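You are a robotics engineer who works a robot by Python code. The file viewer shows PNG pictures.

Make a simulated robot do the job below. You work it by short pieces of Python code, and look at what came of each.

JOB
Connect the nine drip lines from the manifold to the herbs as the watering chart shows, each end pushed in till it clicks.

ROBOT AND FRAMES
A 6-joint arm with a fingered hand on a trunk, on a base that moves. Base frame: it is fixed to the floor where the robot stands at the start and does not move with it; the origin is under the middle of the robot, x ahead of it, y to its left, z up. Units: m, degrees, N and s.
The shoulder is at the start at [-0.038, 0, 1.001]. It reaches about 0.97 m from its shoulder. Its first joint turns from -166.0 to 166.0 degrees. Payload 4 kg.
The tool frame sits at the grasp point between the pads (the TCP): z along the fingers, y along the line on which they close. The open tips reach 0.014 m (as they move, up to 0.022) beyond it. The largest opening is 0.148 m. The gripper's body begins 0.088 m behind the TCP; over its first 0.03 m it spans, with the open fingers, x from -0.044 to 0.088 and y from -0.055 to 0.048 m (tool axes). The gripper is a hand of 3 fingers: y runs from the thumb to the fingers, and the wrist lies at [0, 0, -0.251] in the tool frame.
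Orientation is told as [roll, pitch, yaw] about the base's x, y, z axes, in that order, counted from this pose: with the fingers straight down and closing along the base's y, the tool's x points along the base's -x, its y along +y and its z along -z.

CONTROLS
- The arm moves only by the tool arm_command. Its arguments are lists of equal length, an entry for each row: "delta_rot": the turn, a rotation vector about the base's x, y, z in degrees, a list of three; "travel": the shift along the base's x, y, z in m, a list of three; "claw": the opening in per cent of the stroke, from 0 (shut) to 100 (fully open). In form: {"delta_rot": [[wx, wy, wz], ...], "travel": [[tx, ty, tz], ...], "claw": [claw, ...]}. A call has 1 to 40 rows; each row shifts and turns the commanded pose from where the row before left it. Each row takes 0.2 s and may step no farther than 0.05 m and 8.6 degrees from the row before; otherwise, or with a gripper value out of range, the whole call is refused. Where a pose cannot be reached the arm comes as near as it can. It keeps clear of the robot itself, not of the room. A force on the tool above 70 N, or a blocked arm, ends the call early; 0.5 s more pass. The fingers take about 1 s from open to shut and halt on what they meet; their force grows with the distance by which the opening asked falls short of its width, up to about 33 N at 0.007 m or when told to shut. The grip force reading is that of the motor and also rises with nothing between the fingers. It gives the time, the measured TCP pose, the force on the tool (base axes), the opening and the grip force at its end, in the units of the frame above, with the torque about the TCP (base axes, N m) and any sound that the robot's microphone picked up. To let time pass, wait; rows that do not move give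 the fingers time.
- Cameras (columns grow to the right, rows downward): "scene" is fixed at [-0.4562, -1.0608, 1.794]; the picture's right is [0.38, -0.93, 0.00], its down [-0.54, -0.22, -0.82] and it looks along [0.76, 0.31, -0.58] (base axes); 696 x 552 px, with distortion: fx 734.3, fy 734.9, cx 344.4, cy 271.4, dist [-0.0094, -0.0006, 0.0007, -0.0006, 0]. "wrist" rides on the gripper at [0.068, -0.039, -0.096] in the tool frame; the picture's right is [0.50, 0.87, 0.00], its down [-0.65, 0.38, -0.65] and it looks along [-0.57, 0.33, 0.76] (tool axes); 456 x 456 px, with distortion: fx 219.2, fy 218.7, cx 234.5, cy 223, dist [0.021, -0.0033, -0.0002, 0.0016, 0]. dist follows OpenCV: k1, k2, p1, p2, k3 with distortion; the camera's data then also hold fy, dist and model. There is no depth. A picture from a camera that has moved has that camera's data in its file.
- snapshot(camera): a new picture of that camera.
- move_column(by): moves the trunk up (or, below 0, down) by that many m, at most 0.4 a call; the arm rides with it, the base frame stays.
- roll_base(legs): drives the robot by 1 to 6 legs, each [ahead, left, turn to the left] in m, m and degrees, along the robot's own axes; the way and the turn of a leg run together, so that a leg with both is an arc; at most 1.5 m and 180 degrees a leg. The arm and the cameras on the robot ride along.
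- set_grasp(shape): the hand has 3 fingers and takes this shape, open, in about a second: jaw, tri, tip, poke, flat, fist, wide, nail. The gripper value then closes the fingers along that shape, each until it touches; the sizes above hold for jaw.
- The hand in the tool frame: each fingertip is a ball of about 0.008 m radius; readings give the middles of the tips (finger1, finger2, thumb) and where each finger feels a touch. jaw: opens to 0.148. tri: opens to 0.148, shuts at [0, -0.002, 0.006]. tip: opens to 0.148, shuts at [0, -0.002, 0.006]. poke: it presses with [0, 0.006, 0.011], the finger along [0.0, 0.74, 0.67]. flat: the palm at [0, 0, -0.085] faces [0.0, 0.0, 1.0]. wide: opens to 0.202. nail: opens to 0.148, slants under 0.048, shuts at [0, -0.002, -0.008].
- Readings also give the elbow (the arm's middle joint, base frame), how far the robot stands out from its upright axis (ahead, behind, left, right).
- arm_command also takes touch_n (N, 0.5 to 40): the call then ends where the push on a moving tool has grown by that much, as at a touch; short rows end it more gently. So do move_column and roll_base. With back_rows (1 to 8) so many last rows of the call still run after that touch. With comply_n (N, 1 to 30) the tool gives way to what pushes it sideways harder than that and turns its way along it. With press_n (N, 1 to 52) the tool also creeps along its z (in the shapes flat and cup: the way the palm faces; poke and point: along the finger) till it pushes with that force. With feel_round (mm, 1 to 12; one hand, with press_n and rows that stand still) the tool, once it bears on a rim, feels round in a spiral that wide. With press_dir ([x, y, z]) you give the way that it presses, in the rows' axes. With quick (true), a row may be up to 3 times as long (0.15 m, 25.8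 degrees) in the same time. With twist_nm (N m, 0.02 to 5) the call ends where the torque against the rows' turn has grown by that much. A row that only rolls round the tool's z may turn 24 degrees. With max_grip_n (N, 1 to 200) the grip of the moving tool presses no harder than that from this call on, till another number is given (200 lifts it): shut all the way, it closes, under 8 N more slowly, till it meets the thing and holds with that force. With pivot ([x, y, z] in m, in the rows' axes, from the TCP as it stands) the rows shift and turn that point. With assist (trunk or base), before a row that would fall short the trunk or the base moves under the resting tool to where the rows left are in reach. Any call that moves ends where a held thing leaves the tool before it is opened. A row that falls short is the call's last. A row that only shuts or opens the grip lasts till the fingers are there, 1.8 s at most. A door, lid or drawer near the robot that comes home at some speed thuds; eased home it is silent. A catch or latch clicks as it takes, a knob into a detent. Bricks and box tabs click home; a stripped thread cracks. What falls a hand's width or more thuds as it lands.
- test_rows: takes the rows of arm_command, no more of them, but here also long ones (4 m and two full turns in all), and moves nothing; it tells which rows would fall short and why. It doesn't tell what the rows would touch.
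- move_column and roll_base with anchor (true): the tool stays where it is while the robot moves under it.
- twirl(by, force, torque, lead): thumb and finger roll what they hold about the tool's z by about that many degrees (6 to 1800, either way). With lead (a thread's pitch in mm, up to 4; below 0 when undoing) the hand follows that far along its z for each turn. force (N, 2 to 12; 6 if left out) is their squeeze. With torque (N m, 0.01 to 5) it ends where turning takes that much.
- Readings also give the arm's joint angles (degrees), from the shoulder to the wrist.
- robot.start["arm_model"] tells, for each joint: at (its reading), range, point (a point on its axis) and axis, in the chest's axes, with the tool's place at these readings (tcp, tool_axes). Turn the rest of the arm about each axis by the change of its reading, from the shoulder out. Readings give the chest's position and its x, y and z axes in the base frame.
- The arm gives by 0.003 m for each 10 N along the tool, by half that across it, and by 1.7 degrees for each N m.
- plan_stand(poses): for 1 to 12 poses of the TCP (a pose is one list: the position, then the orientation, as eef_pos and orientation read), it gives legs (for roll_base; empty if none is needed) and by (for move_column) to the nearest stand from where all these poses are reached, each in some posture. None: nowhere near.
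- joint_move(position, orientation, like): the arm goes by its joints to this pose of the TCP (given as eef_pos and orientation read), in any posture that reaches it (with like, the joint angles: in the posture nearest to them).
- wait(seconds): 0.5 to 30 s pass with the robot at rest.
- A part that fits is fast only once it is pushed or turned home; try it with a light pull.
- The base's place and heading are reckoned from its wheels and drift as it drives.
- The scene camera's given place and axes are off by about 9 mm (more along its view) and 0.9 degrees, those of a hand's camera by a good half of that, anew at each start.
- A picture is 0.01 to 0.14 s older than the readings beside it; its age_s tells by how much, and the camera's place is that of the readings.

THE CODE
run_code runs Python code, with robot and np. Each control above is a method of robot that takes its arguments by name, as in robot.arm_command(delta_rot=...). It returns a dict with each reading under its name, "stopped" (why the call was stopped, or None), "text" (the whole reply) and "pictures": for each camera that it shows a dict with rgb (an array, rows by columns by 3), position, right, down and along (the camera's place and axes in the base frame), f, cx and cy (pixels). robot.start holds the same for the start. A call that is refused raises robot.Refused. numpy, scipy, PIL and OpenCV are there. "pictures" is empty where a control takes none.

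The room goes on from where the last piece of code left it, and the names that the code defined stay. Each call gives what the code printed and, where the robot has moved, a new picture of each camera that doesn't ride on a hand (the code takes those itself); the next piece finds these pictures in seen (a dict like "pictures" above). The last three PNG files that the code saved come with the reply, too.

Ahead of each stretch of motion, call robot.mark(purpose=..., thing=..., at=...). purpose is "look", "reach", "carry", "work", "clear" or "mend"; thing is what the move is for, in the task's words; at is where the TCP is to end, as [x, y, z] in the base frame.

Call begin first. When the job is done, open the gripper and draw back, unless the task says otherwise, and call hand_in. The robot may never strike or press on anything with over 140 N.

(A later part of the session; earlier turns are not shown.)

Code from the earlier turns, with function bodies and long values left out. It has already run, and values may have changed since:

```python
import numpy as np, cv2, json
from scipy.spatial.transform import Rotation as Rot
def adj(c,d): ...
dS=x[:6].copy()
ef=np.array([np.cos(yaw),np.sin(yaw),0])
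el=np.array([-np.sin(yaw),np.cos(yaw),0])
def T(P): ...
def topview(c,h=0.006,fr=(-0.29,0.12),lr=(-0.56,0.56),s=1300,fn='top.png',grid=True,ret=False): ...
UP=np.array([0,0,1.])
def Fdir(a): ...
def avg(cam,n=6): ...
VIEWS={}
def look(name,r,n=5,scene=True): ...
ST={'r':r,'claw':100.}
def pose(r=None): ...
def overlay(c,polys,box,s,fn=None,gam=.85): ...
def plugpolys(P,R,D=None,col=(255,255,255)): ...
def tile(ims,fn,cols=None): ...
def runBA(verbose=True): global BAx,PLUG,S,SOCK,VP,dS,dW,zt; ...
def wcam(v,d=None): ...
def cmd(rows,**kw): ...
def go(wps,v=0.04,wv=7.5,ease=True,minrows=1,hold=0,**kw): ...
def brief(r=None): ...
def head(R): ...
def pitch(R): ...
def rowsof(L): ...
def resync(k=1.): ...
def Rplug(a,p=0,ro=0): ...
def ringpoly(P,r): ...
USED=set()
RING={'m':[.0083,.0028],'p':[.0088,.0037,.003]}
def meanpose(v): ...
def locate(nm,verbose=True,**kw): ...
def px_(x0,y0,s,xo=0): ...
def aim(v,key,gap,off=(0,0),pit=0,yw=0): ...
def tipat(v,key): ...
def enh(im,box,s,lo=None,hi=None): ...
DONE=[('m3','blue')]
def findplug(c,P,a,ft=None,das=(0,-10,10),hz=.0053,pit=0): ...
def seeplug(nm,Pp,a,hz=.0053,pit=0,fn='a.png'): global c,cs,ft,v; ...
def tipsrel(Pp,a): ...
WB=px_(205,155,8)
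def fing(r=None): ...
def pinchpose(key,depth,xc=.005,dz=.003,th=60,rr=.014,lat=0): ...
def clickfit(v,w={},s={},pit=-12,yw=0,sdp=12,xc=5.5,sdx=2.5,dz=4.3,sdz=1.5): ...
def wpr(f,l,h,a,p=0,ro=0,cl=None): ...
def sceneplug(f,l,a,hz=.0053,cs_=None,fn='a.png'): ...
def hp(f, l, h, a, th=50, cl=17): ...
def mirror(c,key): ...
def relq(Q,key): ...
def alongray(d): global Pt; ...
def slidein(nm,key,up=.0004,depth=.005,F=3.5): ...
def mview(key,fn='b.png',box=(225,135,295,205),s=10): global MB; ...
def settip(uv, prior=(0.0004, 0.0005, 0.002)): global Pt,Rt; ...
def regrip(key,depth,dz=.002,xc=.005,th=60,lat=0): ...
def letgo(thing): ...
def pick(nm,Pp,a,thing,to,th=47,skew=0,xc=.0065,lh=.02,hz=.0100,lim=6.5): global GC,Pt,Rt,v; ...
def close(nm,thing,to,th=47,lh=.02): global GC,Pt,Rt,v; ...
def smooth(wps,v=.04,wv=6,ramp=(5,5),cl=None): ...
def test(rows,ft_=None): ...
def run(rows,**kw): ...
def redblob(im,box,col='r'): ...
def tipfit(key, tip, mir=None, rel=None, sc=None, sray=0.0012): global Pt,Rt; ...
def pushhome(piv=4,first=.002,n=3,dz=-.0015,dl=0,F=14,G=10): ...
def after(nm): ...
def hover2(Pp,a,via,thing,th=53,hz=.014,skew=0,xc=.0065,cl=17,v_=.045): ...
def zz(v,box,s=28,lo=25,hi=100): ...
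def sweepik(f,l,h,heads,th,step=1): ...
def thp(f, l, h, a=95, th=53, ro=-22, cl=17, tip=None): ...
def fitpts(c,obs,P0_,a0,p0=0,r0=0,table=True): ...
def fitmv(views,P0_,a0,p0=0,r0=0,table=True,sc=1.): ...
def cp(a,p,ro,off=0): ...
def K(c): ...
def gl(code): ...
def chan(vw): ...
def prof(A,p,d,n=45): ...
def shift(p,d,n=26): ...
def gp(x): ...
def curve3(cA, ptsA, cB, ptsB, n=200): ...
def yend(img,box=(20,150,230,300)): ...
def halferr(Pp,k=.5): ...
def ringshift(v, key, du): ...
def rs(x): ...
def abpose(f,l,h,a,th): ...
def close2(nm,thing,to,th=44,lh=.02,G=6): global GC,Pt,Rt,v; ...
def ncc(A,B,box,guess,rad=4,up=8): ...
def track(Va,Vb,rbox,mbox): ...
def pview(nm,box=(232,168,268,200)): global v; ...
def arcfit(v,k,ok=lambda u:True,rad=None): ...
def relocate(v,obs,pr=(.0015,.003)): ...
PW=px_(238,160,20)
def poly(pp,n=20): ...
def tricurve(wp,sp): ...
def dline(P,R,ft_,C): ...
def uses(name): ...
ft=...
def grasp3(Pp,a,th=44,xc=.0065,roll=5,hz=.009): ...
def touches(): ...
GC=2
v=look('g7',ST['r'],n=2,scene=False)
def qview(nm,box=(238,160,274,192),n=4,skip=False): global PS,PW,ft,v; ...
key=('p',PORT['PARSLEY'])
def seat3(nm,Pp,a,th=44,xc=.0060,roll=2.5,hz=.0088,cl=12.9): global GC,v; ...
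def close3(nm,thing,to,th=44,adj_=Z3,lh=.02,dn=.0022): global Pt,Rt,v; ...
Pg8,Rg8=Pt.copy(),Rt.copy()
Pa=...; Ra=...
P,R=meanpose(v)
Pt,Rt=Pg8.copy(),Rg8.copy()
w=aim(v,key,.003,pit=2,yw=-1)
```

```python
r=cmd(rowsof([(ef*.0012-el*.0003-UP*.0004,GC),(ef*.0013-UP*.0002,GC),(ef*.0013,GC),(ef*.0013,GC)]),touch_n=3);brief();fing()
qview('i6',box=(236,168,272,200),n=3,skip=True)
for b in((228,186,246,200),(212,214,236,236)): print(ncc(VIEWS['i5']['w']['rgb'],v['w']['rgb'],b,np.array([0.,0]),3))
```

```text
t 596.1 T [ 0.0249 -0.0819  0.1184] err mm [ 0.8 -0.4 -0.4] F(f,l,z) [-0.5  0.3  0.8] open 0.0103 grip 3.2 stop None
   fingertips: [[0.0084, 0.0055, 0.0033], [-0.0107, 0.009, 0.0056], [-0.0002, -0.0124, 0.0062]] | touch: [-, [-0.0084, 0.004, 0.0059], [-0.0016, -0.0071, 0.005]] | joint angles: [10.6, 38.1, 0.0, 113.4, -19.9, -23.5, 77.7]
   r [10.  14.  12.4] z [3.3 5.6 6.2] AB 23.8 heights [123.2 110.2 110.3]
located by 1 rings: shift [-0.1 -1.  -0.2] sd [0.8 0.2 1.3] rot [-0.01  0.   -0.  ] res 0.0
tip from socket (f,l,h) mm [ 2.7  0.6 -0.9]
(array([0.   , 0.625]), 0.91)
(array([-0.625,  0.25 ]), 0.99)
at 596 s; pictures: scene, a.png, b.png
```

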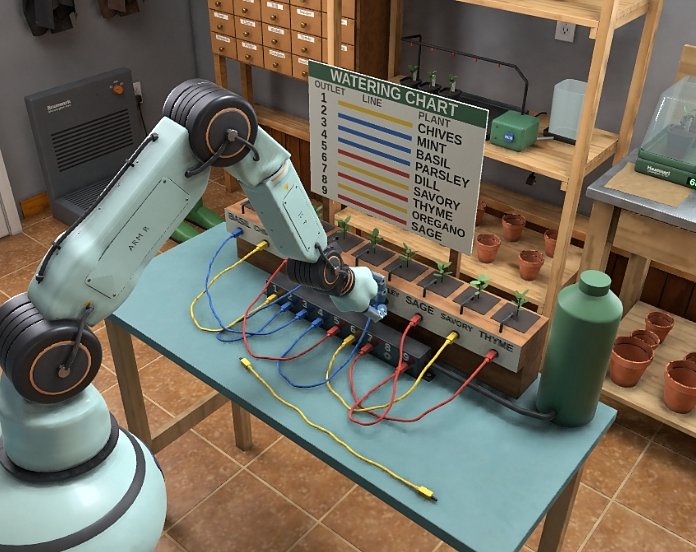

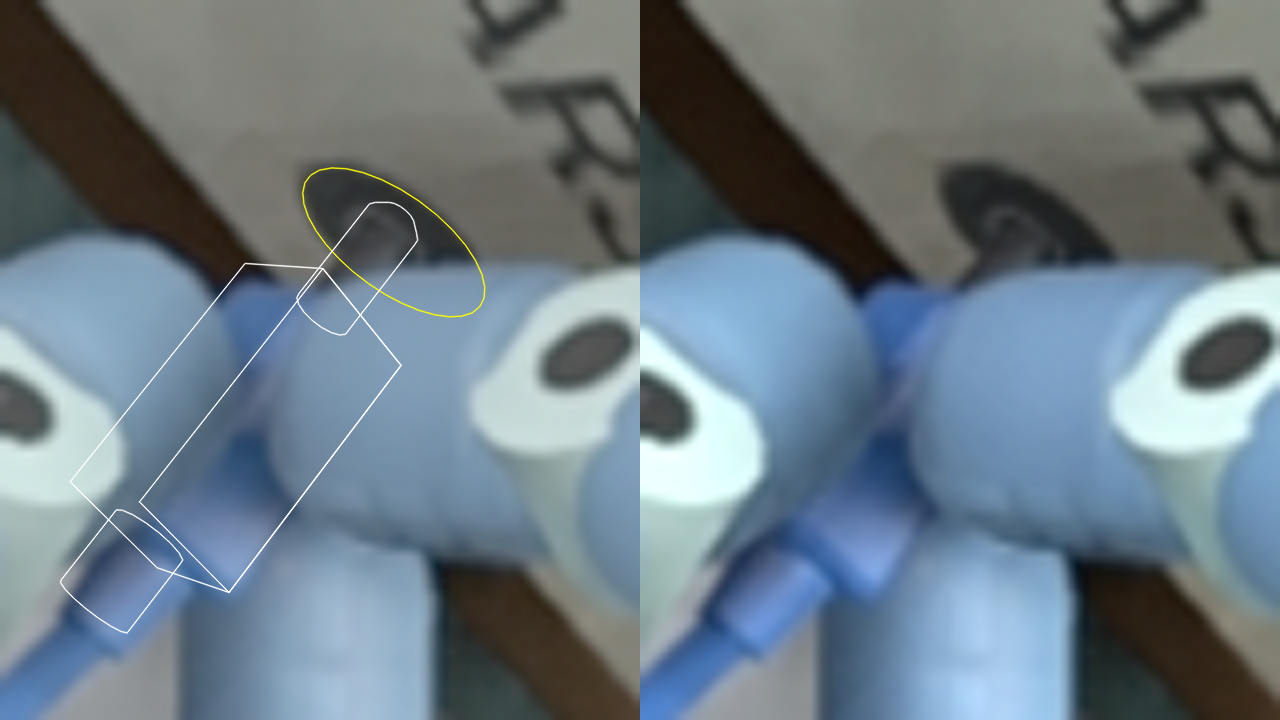

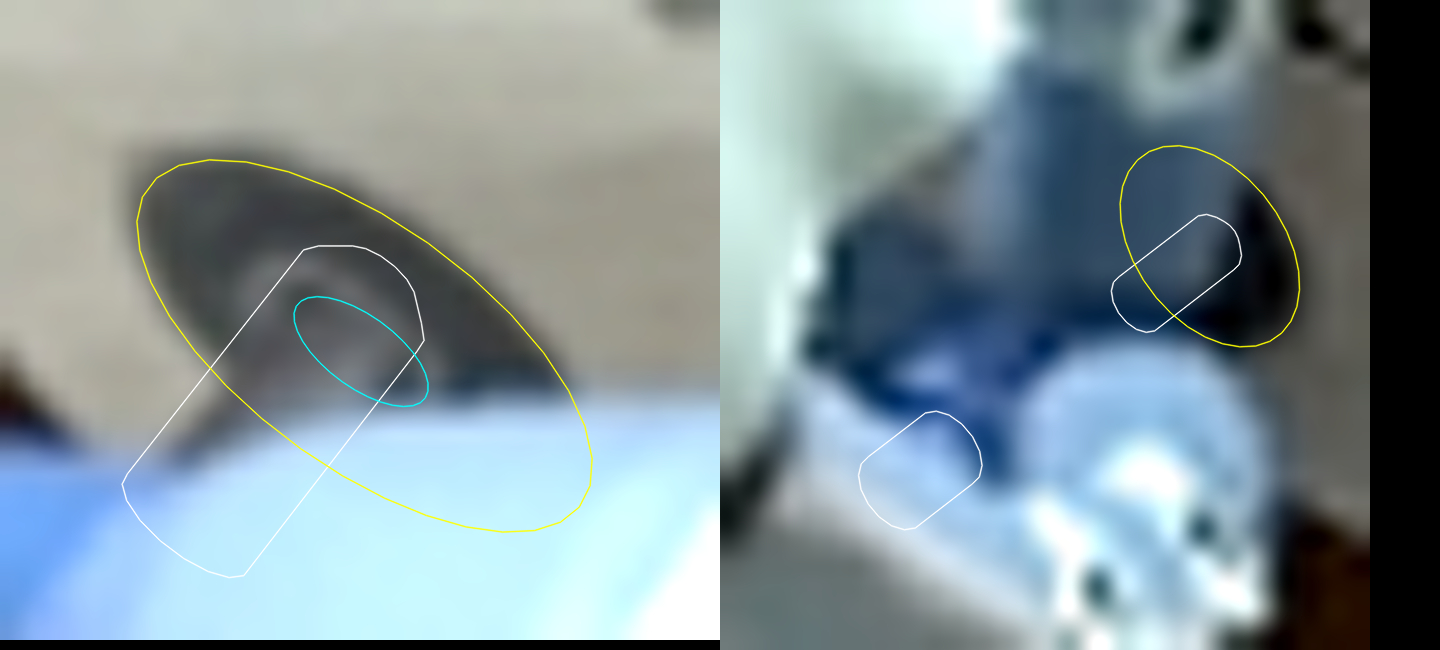

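```python
def push2(pre=.002,piv=7,first=.003,n=1,dz=0,dl=0,F=10,G=10):
    P,R=pose(ST['r']);ft=np.array(ST['r']['fingertips']);ab=R@((ft[1]+ft[2])/2);cl=ST['claw'];L=[(ef*pre,cl)]
    for i in range(2):
        w=-el*piv/2;ab2=Rot.from_rotvec(w,degrees=True).apply(ab);L.append((ab-ab2+ef*first/2+UP*dz/2+el*dl/2,cl,w));ab=ab2
    r=cmd(rowsof(L+[(ef*.003,cl)]*n),touch_n=F,max_grip_n=G);brief();fing();return r
push2(pre=.002,piv=7,first=.003,n=1,dz=.0003);after('i7')
```

```text
t 597.4 T [ 0.0289 -0.0817  0.1201] err mm [-2.1  0.7  1.1] F(f,l,z) [-7.8  0.2  1.5] open 0.0096 grip 10.1 stop None
   fingertips: [[0.0041, 0.0032, 0.002], [-0.0107, 0.009, 0.0056], [0.0002, -0.011, 0.005]] | touch: [[-0.0007, 0.0038, 0.0098], [-0.0079, 0.0039, 0.0064], [-0.0023, -0.0062, 0.0046]] | joint angles: [10.7, 40.2, 0.0, 115.7, -15.2, -34.7, 73.1]
   r [ 5.2 14.  11. ] z [2.  5.6 5. ] AB 22.8 heights [122.9 111.9 113.6]
located by 1 rings: shift [-0.5 -0.5 -0.4] sd [0.9 0.2 1.3] rot [-0.01  0.01  0.01] res 0.0
tip from socket (f,l,h) mm [8.6 1.3 3.8]
tips rel socket [[-18.2, 0.9, 14.9], [-22.3, -10.4, 3.9], [-21.3, 12.3, 5.6]]
at 597 s; pictures: scene, a.png, top.png
```

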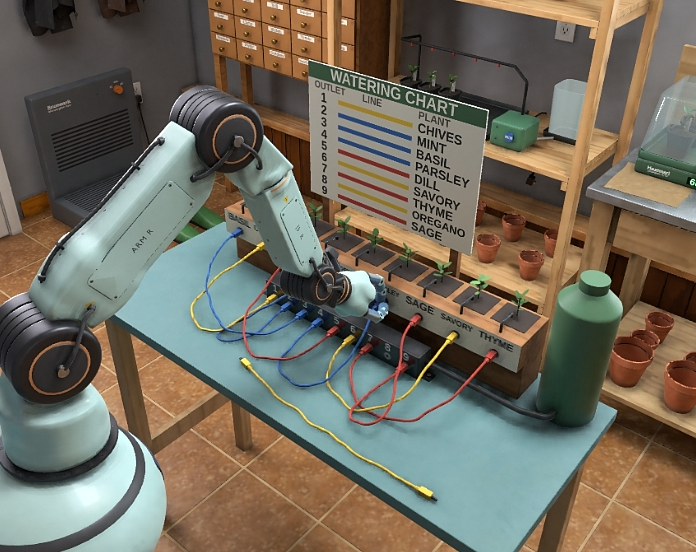

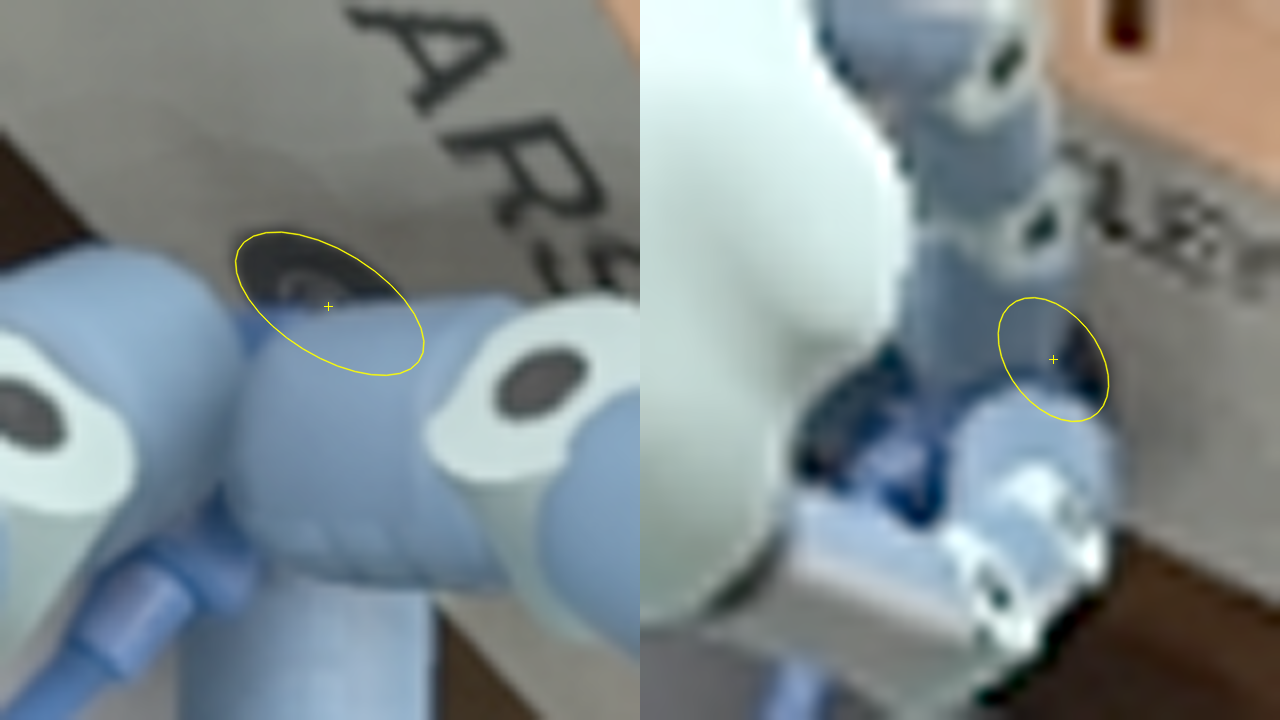

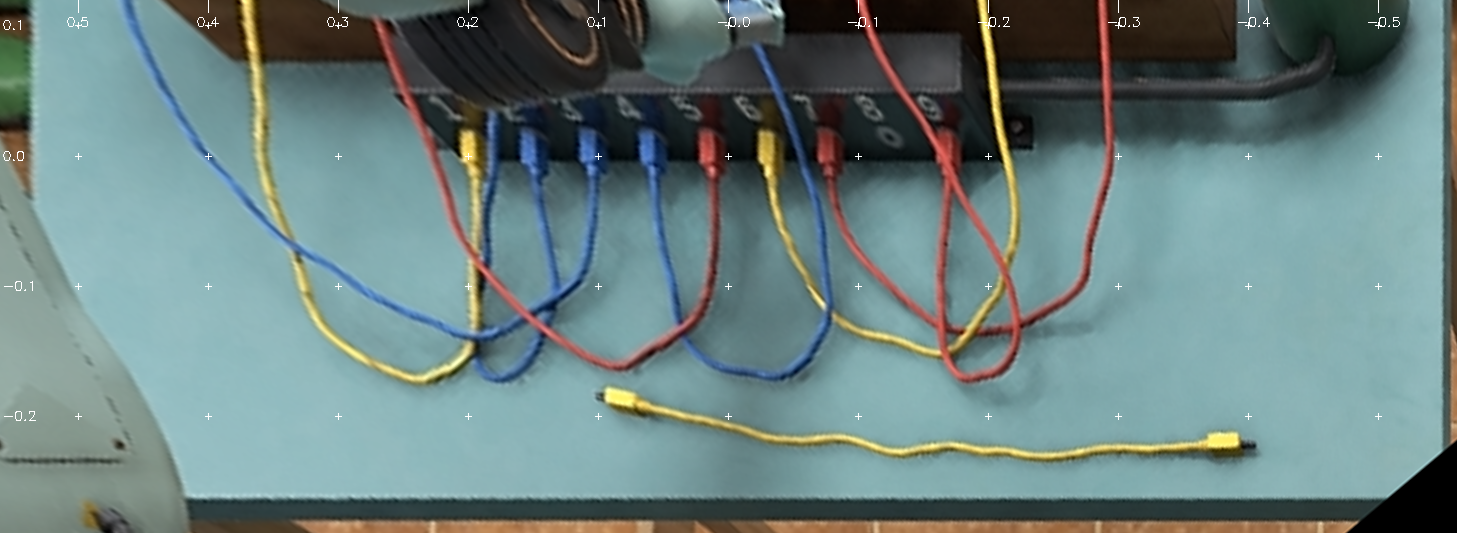

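```python
pushhome(piv=3,first=.003,dz=-.0007,dl=-.0005,n=2,F=12,G=11);after('i8')
```

```text
t 598.6 T [ 0.0349 -0.0823  0.1186] err mm [-4.6  1.4  0.4] F(f,l,z) [-12.6  -1.6   4.4] open 0.0111 grip 11.3 stop None
   fingertips: [[0.0028, 0.0014, 0.0003], [-0.0107, 0.009, 0.0056], [0.0002, -0.011, 0.005]] | touch: [[-0.0013, 0.0039, 0.0092], [-0.008, 0.0044, 0.0048], [-0.0023, -0.0058, 0.0049]] | joint angles: [10.6, 41.7, 0.0, 115.3, -13.9, -38.4, 72.1] | heard: snap
   r [ 3.1 14.  11. ] z [0.3 5.6 5. ] AB 22.8 heights [121.  110.4 112.2]
located by 1 rings: shift [ 0.3 -0.5  0.1] sd [0.9 0.2 1.2] rot [ 0.   -0.   -0.01] res 0.0
tip from socket (f,l,h) mm [15.3  1.1  4.6]
tips rel socket [[-14.5, 2.0, 13.8], [-15.6, -10.5, 3.2], [-14.7, 12.2, 5.0]]
at 599 s; pictures: scene, a.png, top.png
```

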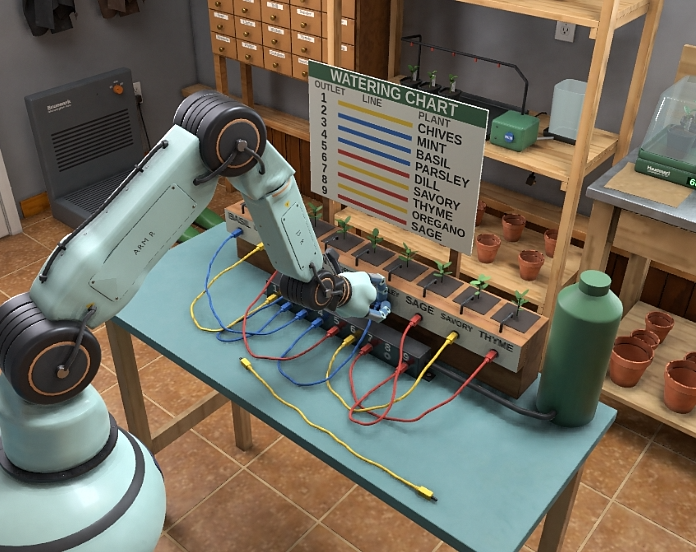

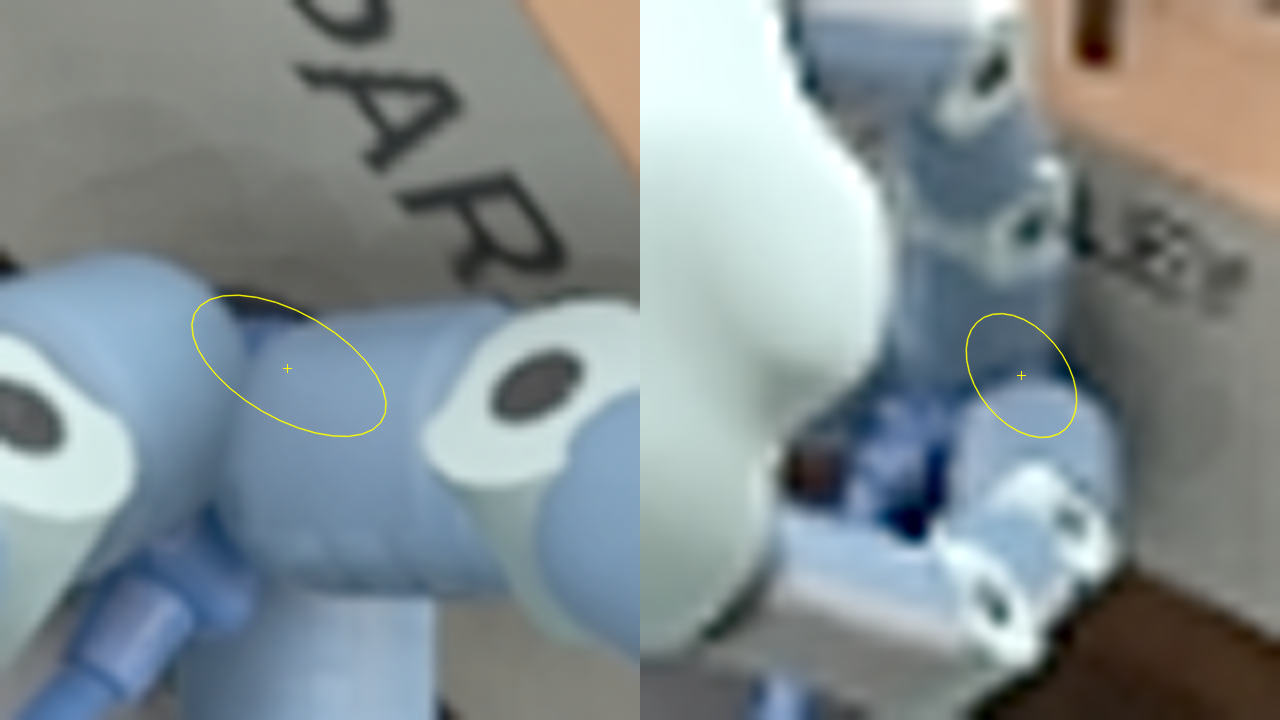

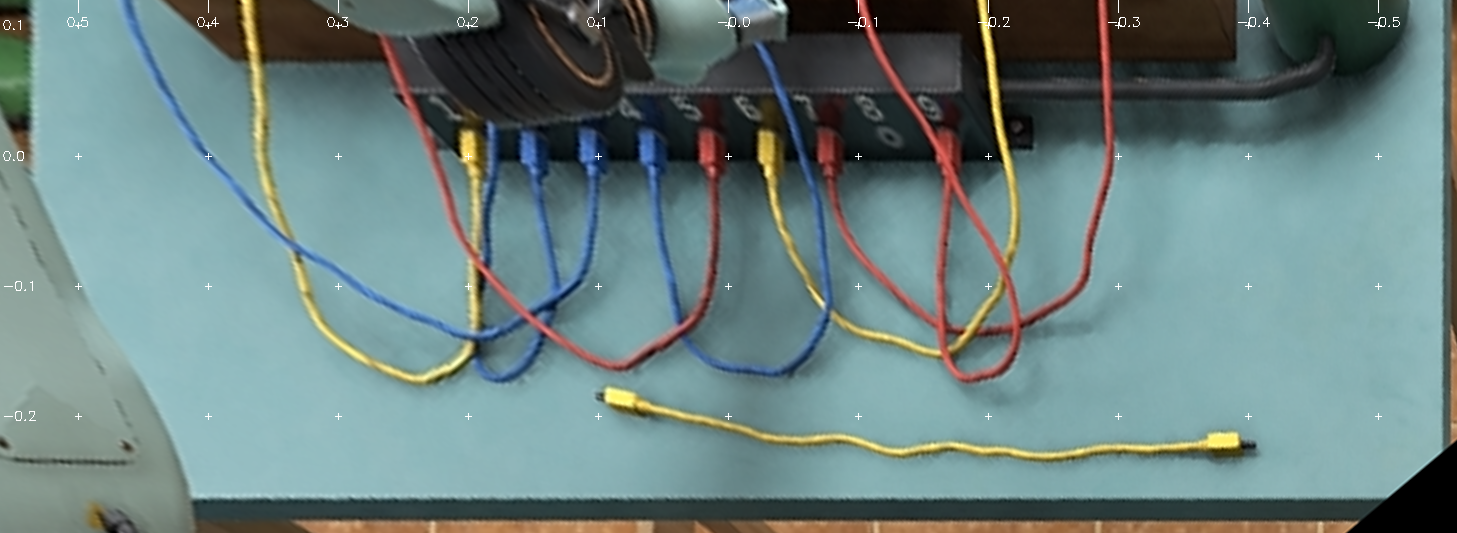

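```python
USED.add(key);DONE.append('PARSLEY')
v['s']=avg('scene',8);cs=adj(v['s'],dS)
PL,aL=sceneplug(-.187,.083,80,cs_=cs,fn='b.png');Pp,a=sceneplug(-.222,-.383,-90,cs_=cs,fn='c.png')
tile([enh(v['w']['rgb'],(0,200,360,456),3,lo=0,hi=220),enh(v['s']['rgb'],(270,300,450,440),5,lo=0,hi=240)],'a.png')
```

```text
plug [-0.1889  0.0788  0.0053] head 78.6 e 11.2
plug [-0.2219 -0.3825  0.0053] head -91.5 e 11.4
at 599 s; pictures: b.png, c.png
```

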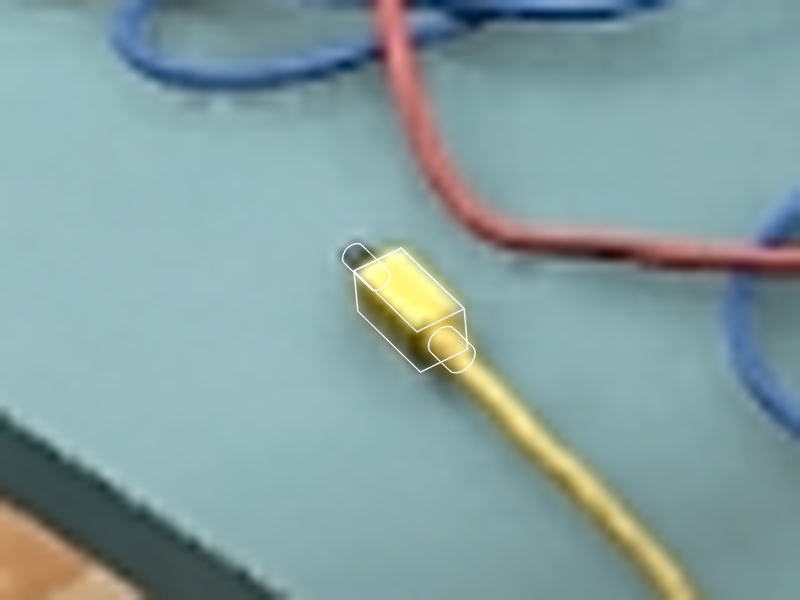

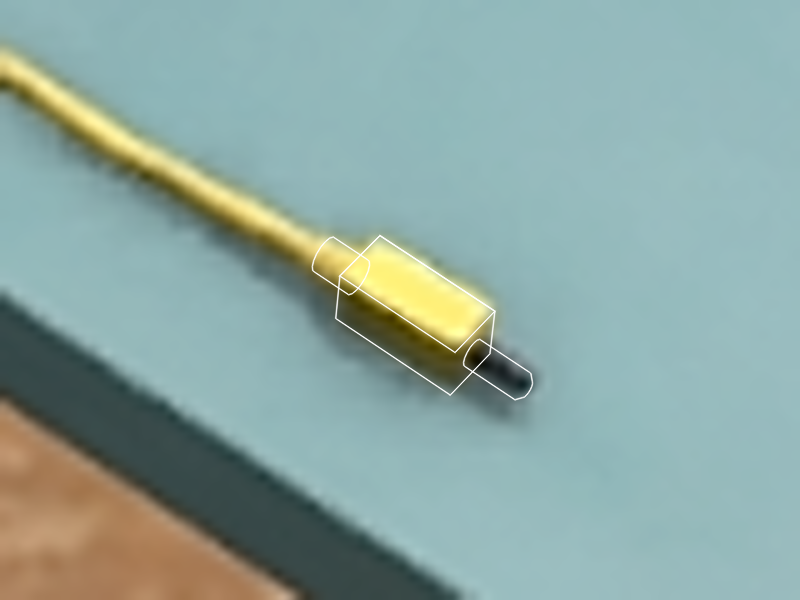

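View /tmp/a.png

```text
The path /tmp/a.png does not exist. Please provide a valid path.
```

```python
Vh=v
tile([enh(v['w']['rgb'],(0,200,360,456),3,lo=0,hi=220),enh(v['s']['rgb'],(270,300,450,440),5,lo=0,hi=240)],'d.png')
```

```text
at 599 s; pictures: none, as the robot has not moved
```

```python
tile([enh(v['w']['rgb'],(40,220,340,456),3,lo=0,hi=220),enh(v['s']['rgb'],(280,300,440,440),5,lo=0,hi=240)],'a.png')
```

```text
at 599 s; pictures: a.png
```

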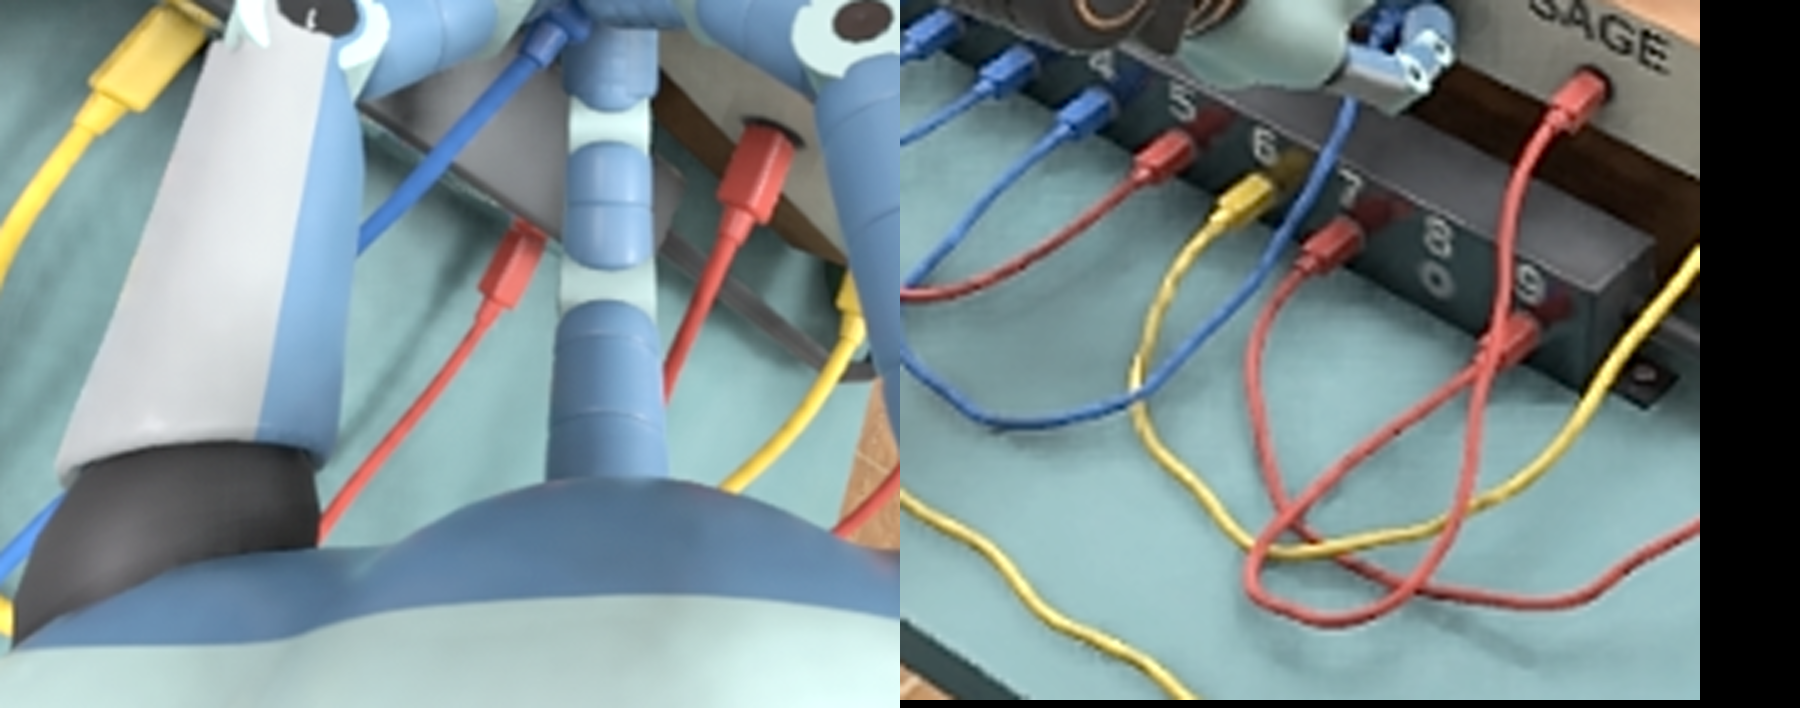

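```python
cw=wcam(v);cs5=adj(v['s'],dS);A=px_(40,220,3);Bs=px_(280,300,5,900)
bl_=tricurve([(540,65),(450,160),(370,245),(60,505),(0,565)],[(1370,50),(1350,100),(1320,180),(1270,270),(1200,345),(1140,395),(1060,422),(990,422)])
rd_=tricurve([(728,245),(700,310),(670,390)],[(1590,90),(1550,130),(1515,190),(1505,280),(1480,400),(1460,510),(1420,585)])
BL=poly([[.05,-.0847,.1075]]+list(bl_));RD=poly([[.05,-.169,.1075]]+list(rd_)+[[-.141,-.245,.032],[-.168,-.232,.019]])
ft0=np.array(VIEWS['i4']['r']['fingertips'])
for th in(44,54):
  for dep in(-.10,-.07,-.04,-.01,.011):
    Ph,Rh=pinchpose(('m',7),dep,th=th,dz=.0045);print(th,dep,[(float(x[0]),x[1]) for x in(dline(Ph,Rh,ft0,BL),dline(Ph,Rh,ft0,RD))])
```

```text
[ 0.021 -0.087  0.106] 3.1
[-0.002 -0.09   0.091] 0.1
[-0.024 -0.095  0.073] 0.2
[-0.1   -0.09   0.025] 0.1
[-0.114 -0.088  0.021] 0.3
[ 0.018 -0.172  0.105] 0.3
[ 0.001 -0.175  0.101] 0.3
[-0.02  -0.183  0.096] 0.1
44 -0.1 [(27.5, 'th2'), (47.6, 'f20')]
44 -0.07 [(14.0, 'th1'), (42.6, 'f20')]
44 -0.04 [(4.7, 'th1'), (29.7, 'f20')]
44 -0.01 [(-6.1, 'th1'), (21.6, 'f20')]
44 0.011 [(-10.9, 'th0'), (16.9, 'f20')]
54 -0.1 [(27.6, 'th2'), (44.6, 'f20')]
54 -0.07 [(12.5, 'th1'), (44.3, 'f20')]
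54 -0.04 [(2.7, 'th1'), (32.7, 'f20')]
54 -0.01 [(-8.5, 'th0'), (25.8, 'f20')]
54 0.011 [(-8.5, 'th0'), (21.7, 'f20')]
at 599 s; pictures: none, as the robot has not moved
```

```python
Pp=Pp+el*.0005;key=('m',7);thing='yellow line 8 end for outlet 8'
letgo('blue line 4 end in PARSLEY')
ok=hover2(Pp,a,[hp(-.015,-.087,.142,0,50),hp(-.11,-.22,.15,-40,46),hp(-.2,-.35,.095,-82,44)],thing,th=44,v_=.045)
if ok: Pp,a=seeplug('j0',Pp,a);tipsrel(Pp,a)
```

```text
t 600.1 T [ 0.0226 -0.0819  0.119 ] err mm [1.1 0.1 0.8] F(f,l,z) [-0.3  0.1  0.9] open 0.0219 grip 0.1 stop None
   fingertips: [[0.0162, 0.0092, 0.0049], [-0.0162, 0.0092, 0.0068], [-0.0007, -0.0192, 0.0064]] | joint angles: [11.1, 41.0, 0.0, 118.0, -14.1, -40.7, 71.6]
   r [18.6 18.6 19.2] z [4.9 6.8 6.4] AB 32.4 heights [131.5 106.1 108.4]
rows 16 min [ 12.  27.   0. 114. -21. -37.  38.] max [ 28.  49.   0. 131.  80. -29.  72.] step 10.5 {'planter': (18.6, 'f12', 1), 'table': (13.5, 'f22', 16)}
every row is in reach
t 603.7 T [-0.2221 -0.3788  0.0327] err mm [ 0.3  0.3 -1. ] F(f,l,z) [0.6 1.4 0.5] open 0.0244 grip 0.0 stop None
   fingertips: [[0.0185, 0.0103, 0.006], [-0.017, 0.0096, 0.006], [-0.0004, -0.0201, 0.0062]] | joint angles: [28.2, 49.0, 0.0, 113.5, 75.4, -36.7, 45.0]
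   r [21.2 19.5 20.1] z [6.  6.  6.2] AB 34.0 heights [43.  21.2 21.4]
plug [-0.2231 -0.3823  0.0053] head -86.7 e 9.2 shift [-1.2 -0.3  0. ]
tips rel plug [[17.3, -0.4, 38.1], [-6.6, -15.0, 16.3], [-3.8, 18.9, 16.5]]
at 604 s; pictures: scene, a.png
```

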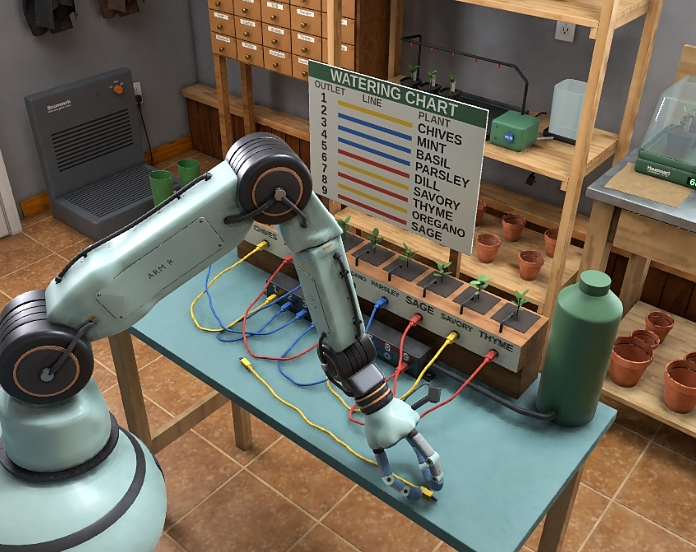

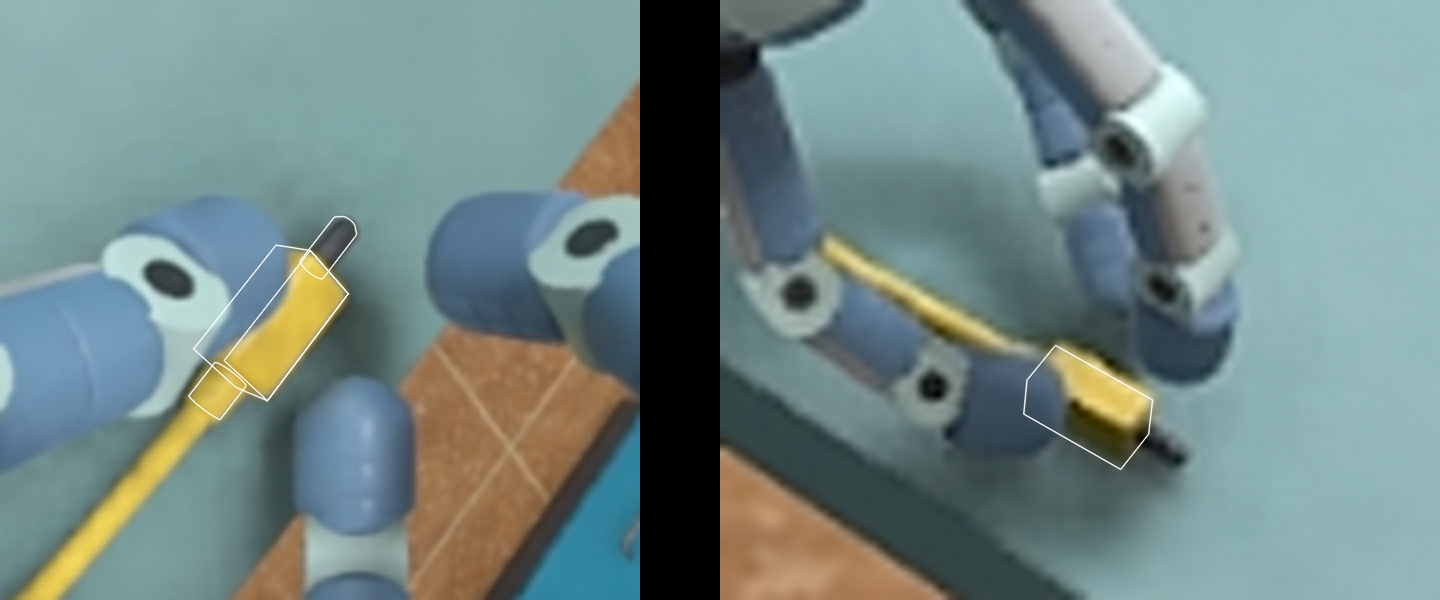

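```python
a=-88.
seat3('j1',halferr(Pp),a)
Pp,a,e=findplug(wcam(v),Pp,a,np.array(ST['r']['fingertips']),das=(0,));print(a);tipsrel(Pp,a);overlay(wcam(v),plugpolys(Pp,Rplug(a)),(170,150,300,270),6,'a.png');
```

```text
t 605.1 T [-0.2223 -0.379   0.0207] err mm [ 1.6 -0.6  1.6] F(f,l,z) [-0.5 -0.1  3.3] open 0.0188 grip 0.1 stop None
   fingertips: [[0.0149, 0.0089, 0.0055], [-0.0139, 0.0074, 0.005], [-0.0002, -0.0174, 0.006]] | touch: [-, [-0.0215, 0.0069, 0.0113], [-0.0056, -0.0189, 0.0148]] | joint angles: [29.2, 50.4, 0.0, 116.0, 62.7, -37.2, 55.8]
   r [17.4 15.7 17.4] z [5.5 5.  6. ] AB 28.4 heights [28.8 10.5 11.2]
-84.94156162462217
tips rel plug [[13.2, -2.2, 22.7], [-6.3, -13.1, 4.5], [-4.3, 15.2, 5.1]]
at 605 s; pictures: scene, a.png
```

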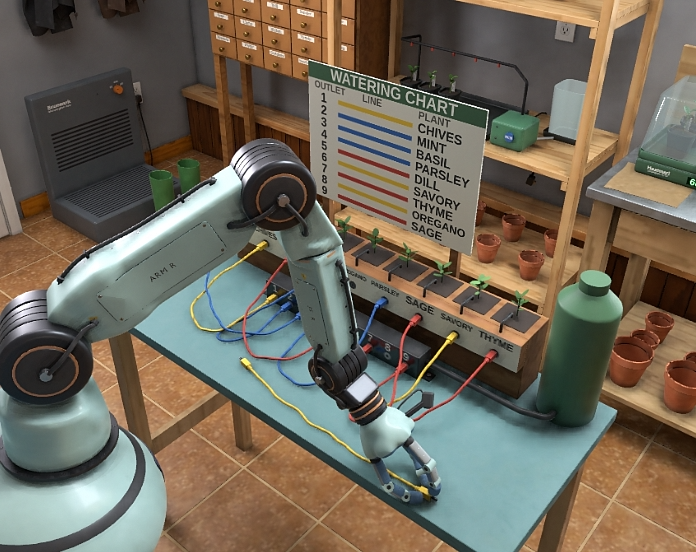

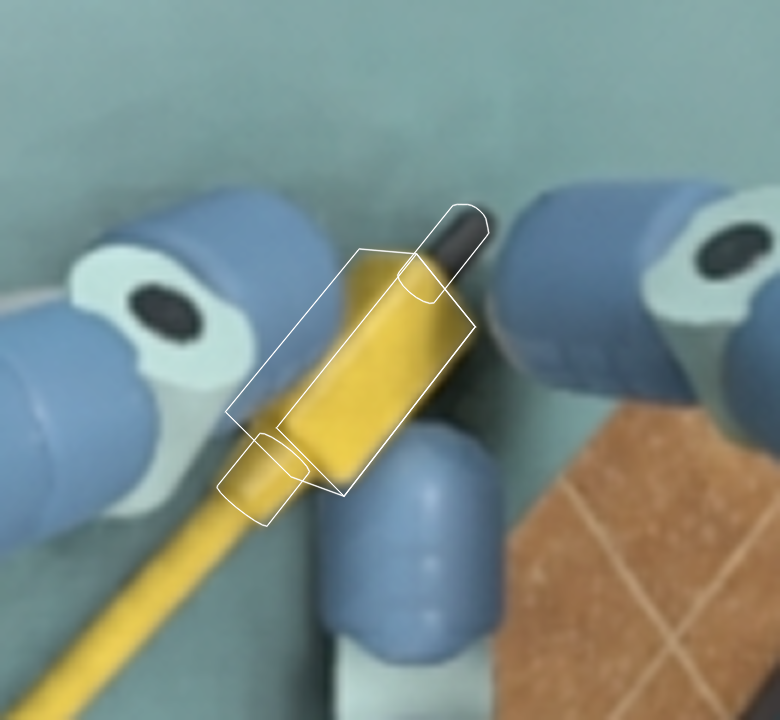

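```python
close3('j2',thing,key,44,adj_=-Fdir(a+90)*.0005)
```

```text
t 606.4 T [-0.2236 -0.3775  0.0188] err mm [1.4 1.1 2.5] F(f,l,z) [ 1.2 -0.4  5.4] open 0.011 grip 6.6 stop None
   fingertips: [[0.0071, 0.0035, 0.0039], [-0.0099, 0.008, 0.0059], [0.0004, -0.0131, 0.0052]] | touch: [[0.002, 0.0066, 0.0121], [-0.0079, 0.0032, 0.0063], [-0.0032, -0.0109, 0.0094]] | joint angles: [29.0, 50.7, 0.0, 116.0, 62.3, -37.5, 56.4]
   r [ 7.9 12.7 13.1] z [3.9 5.9 5.2] AB 23.5 heights [21.5 10.7 11.5]
t 607.7 T [-0.2234 -0.377   0.0367] err mm [1.7 1.5 0.4] F(f,l,z) [-0.8  0.1 -0.5] open 0.0118 grip 2.9 stop None
   fingertips: [[0.0073, 0.0058, 0.0043], [-0.0108, 0.0063, 0.0057], [-0.0003, -0.0138, 0.0062]] | touch: [-, [-0.0096, 0.0018, 0.0065], [-0.0026, -0.0092, 0.0057]] | joint angles: [29.0, 47.8, 0.0, 117.3, 64.3, -36.7, 53.9]
   r [ 9.2 12.5 13.8] z [4.3 5.7 6.2] AB 22.7 heights [39.9 27.6 28. ]
fit e 14.9 [0.091  0.6268] in hand [ 7.7 -0.4 -2.5] rpy [-9.7 -2.2  0.2] tips [  4.8  -4.3  16.1  -5.3 -11.3   2.7  -5.3  11.1   5.9]
held at [-0.2228 -0.382   0.0227] head -87.5 pitch -0.8 roll -7.2
at 608 s; pictures: scene, a.png
```

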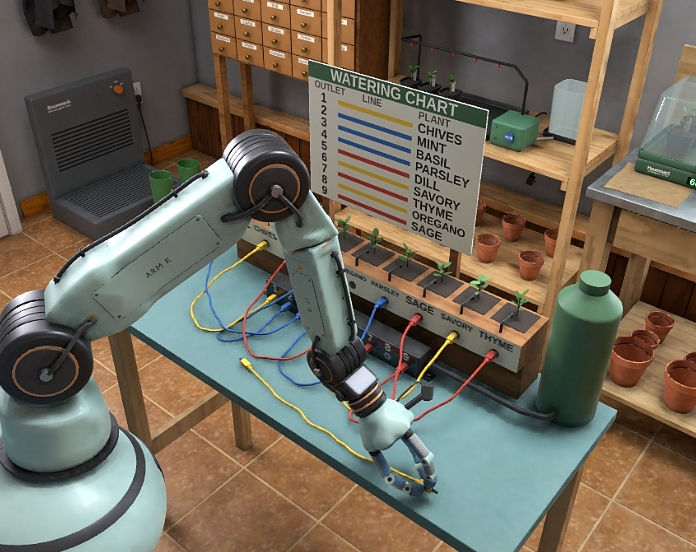

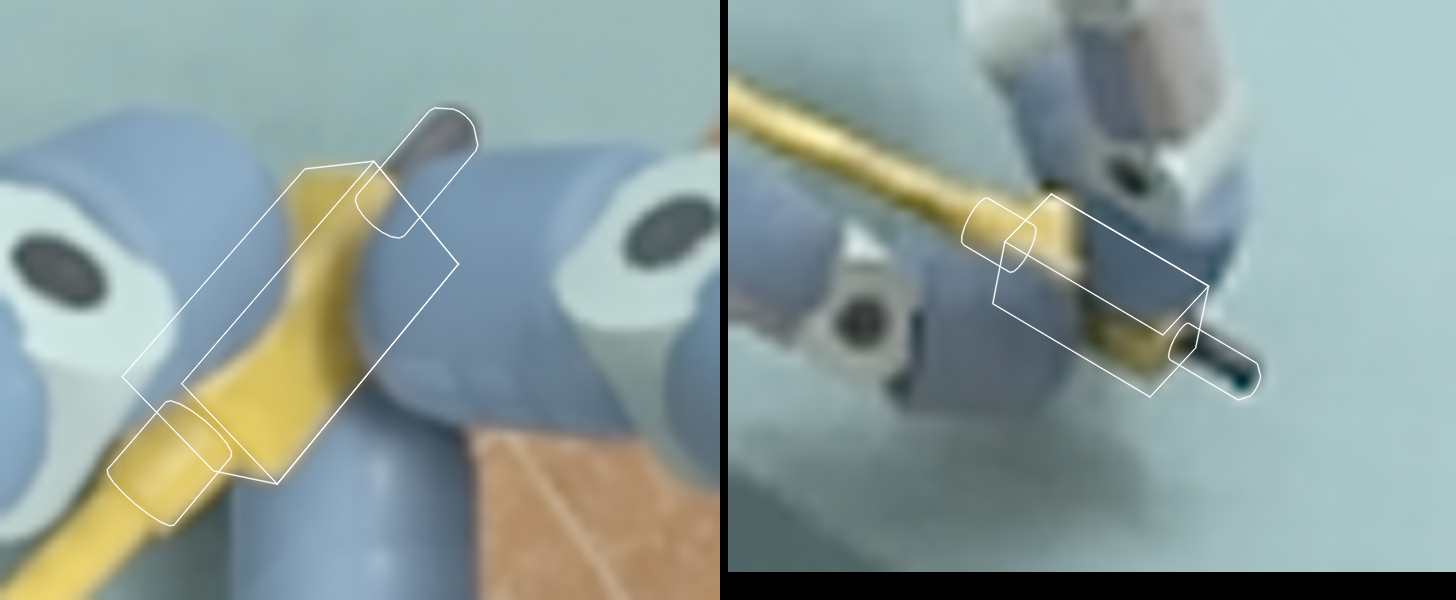

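```python
resync();Pg8,Rg8=Pt.copy(),Rt.copy();S_=T(SOCK[key]);print(S_)
wps=[wpr(-.213,-.41,.052,-80,0,-7),wpr(-.165,-.365,.10,-50,0,-7),wpr(-.135,-.245,.108,-14,1,-7),wpr(-.11,-.17,.078,11,1,-7),wpr(-.068,-.151,.036,14,1,-7),wpr(-.043,-.1435,.0235,13,1,-7),wpr(-.033,S_[1]-.004,S_[2],10,1,-7)]
rows=smooth(wps,.026,cl=GC,ramp=(4,8))
P,R=ST['cmd'];o=[]
for t_,w_ in zip(rows['travel'],rows['delta_rot']):
    P=P+t_;R=Rot.from_rotvec(w_,degrees=True).as_matrix()@R;o.append((float(dline(P,R,ft,BL)[0]),float(dline(P,R,ft,RD)[0])))
print(o[-12:]);print(test(rows))
```

```text
[ 0.     -0.1345  0.0215]
[(146.5, 56.1), (134.4, 52.4), (118.5, 46.0), (100.0, 41.1), (76.4, 37.2), (56.8, 25.6), (43.1, 12.6), (31.4, 6.7), (22.1, 7.9), (13.6, 10.6), (8.3, 13.1), (6.6, 14.1)]
rows 26 min [ 25.  33.   0. 114. -58. -42.  53.] max [ 37.  49.   0. 132.  63. -30.  80.] step 9.2 {'table': (16.5, 'f22', 26), 'man': (19.0, 'f12', 26)}
every row is in reach
True
at 608 s; pictures: scene
```

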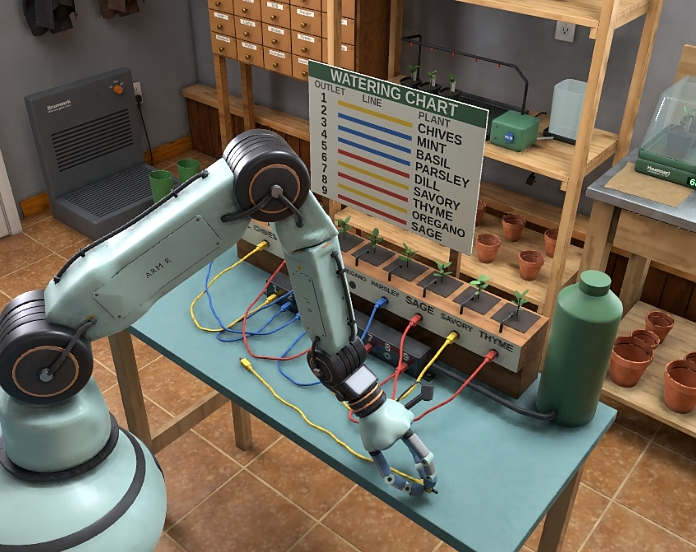

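```python
run(rows,max_grip_n=6.5)
v=look('j3',ST['r'],n=4);ft=np.array(ST['r']['fingertips']);locate('j3');tipat(v,key)
P,R=meanpose(v);tile([overlay(wcam(v),[(ringpoly(SOCK[key],RING['m'][0]),(255,255,0),'line')]+plugpolys(P+R@Pt,R@Rt),(205,155,285,245),8,gam=.6),overlay(wcam(v),[],(60,60,420,420),2,gam=.6)],'a.png');mview(key);topview(adj(v['s'],dS),fn='top.png')
```

```text
t 613.3 T [-0.0368 -0.1409  0.0367] err mm [ 0.7 -1.2  2.1] F(f,l,z) [-0.3  0.   0.2] open 0.0112 grip 3.1 stop None
   fingertips: [[0.0073, 0.0058, 0.0043], [-0.0101, 0.008, 0.0064], [-0.0003, -0.0138, 0.0062]] | touch: [-, [-0.0075, 0.0031, 0.0065], [-0.0028, -0.0082, 0.0055]] | joint angles: [24.9, 49.2, 0.0, 114.3, -48.5, -39.3, 79.4]
   r [ 9.2 12.9 13.8] z [4.3 6.4 6.2] AB 23.9 heights [40.2 28.1 28.1]
['m8 dl0.8 dh1.0 r[8.3 2.6] e3']
located by 1 rings: shift [-0.6 -0.5 -0.3] sd [0.7 0.8 1.1] rot [-0.  0. -0.] res 0.1
tip from socket (f,l,h) mm [-10.7  -1.8   1.6]
at 613 s; pictures: scene, a.png, b.png, top.png
```

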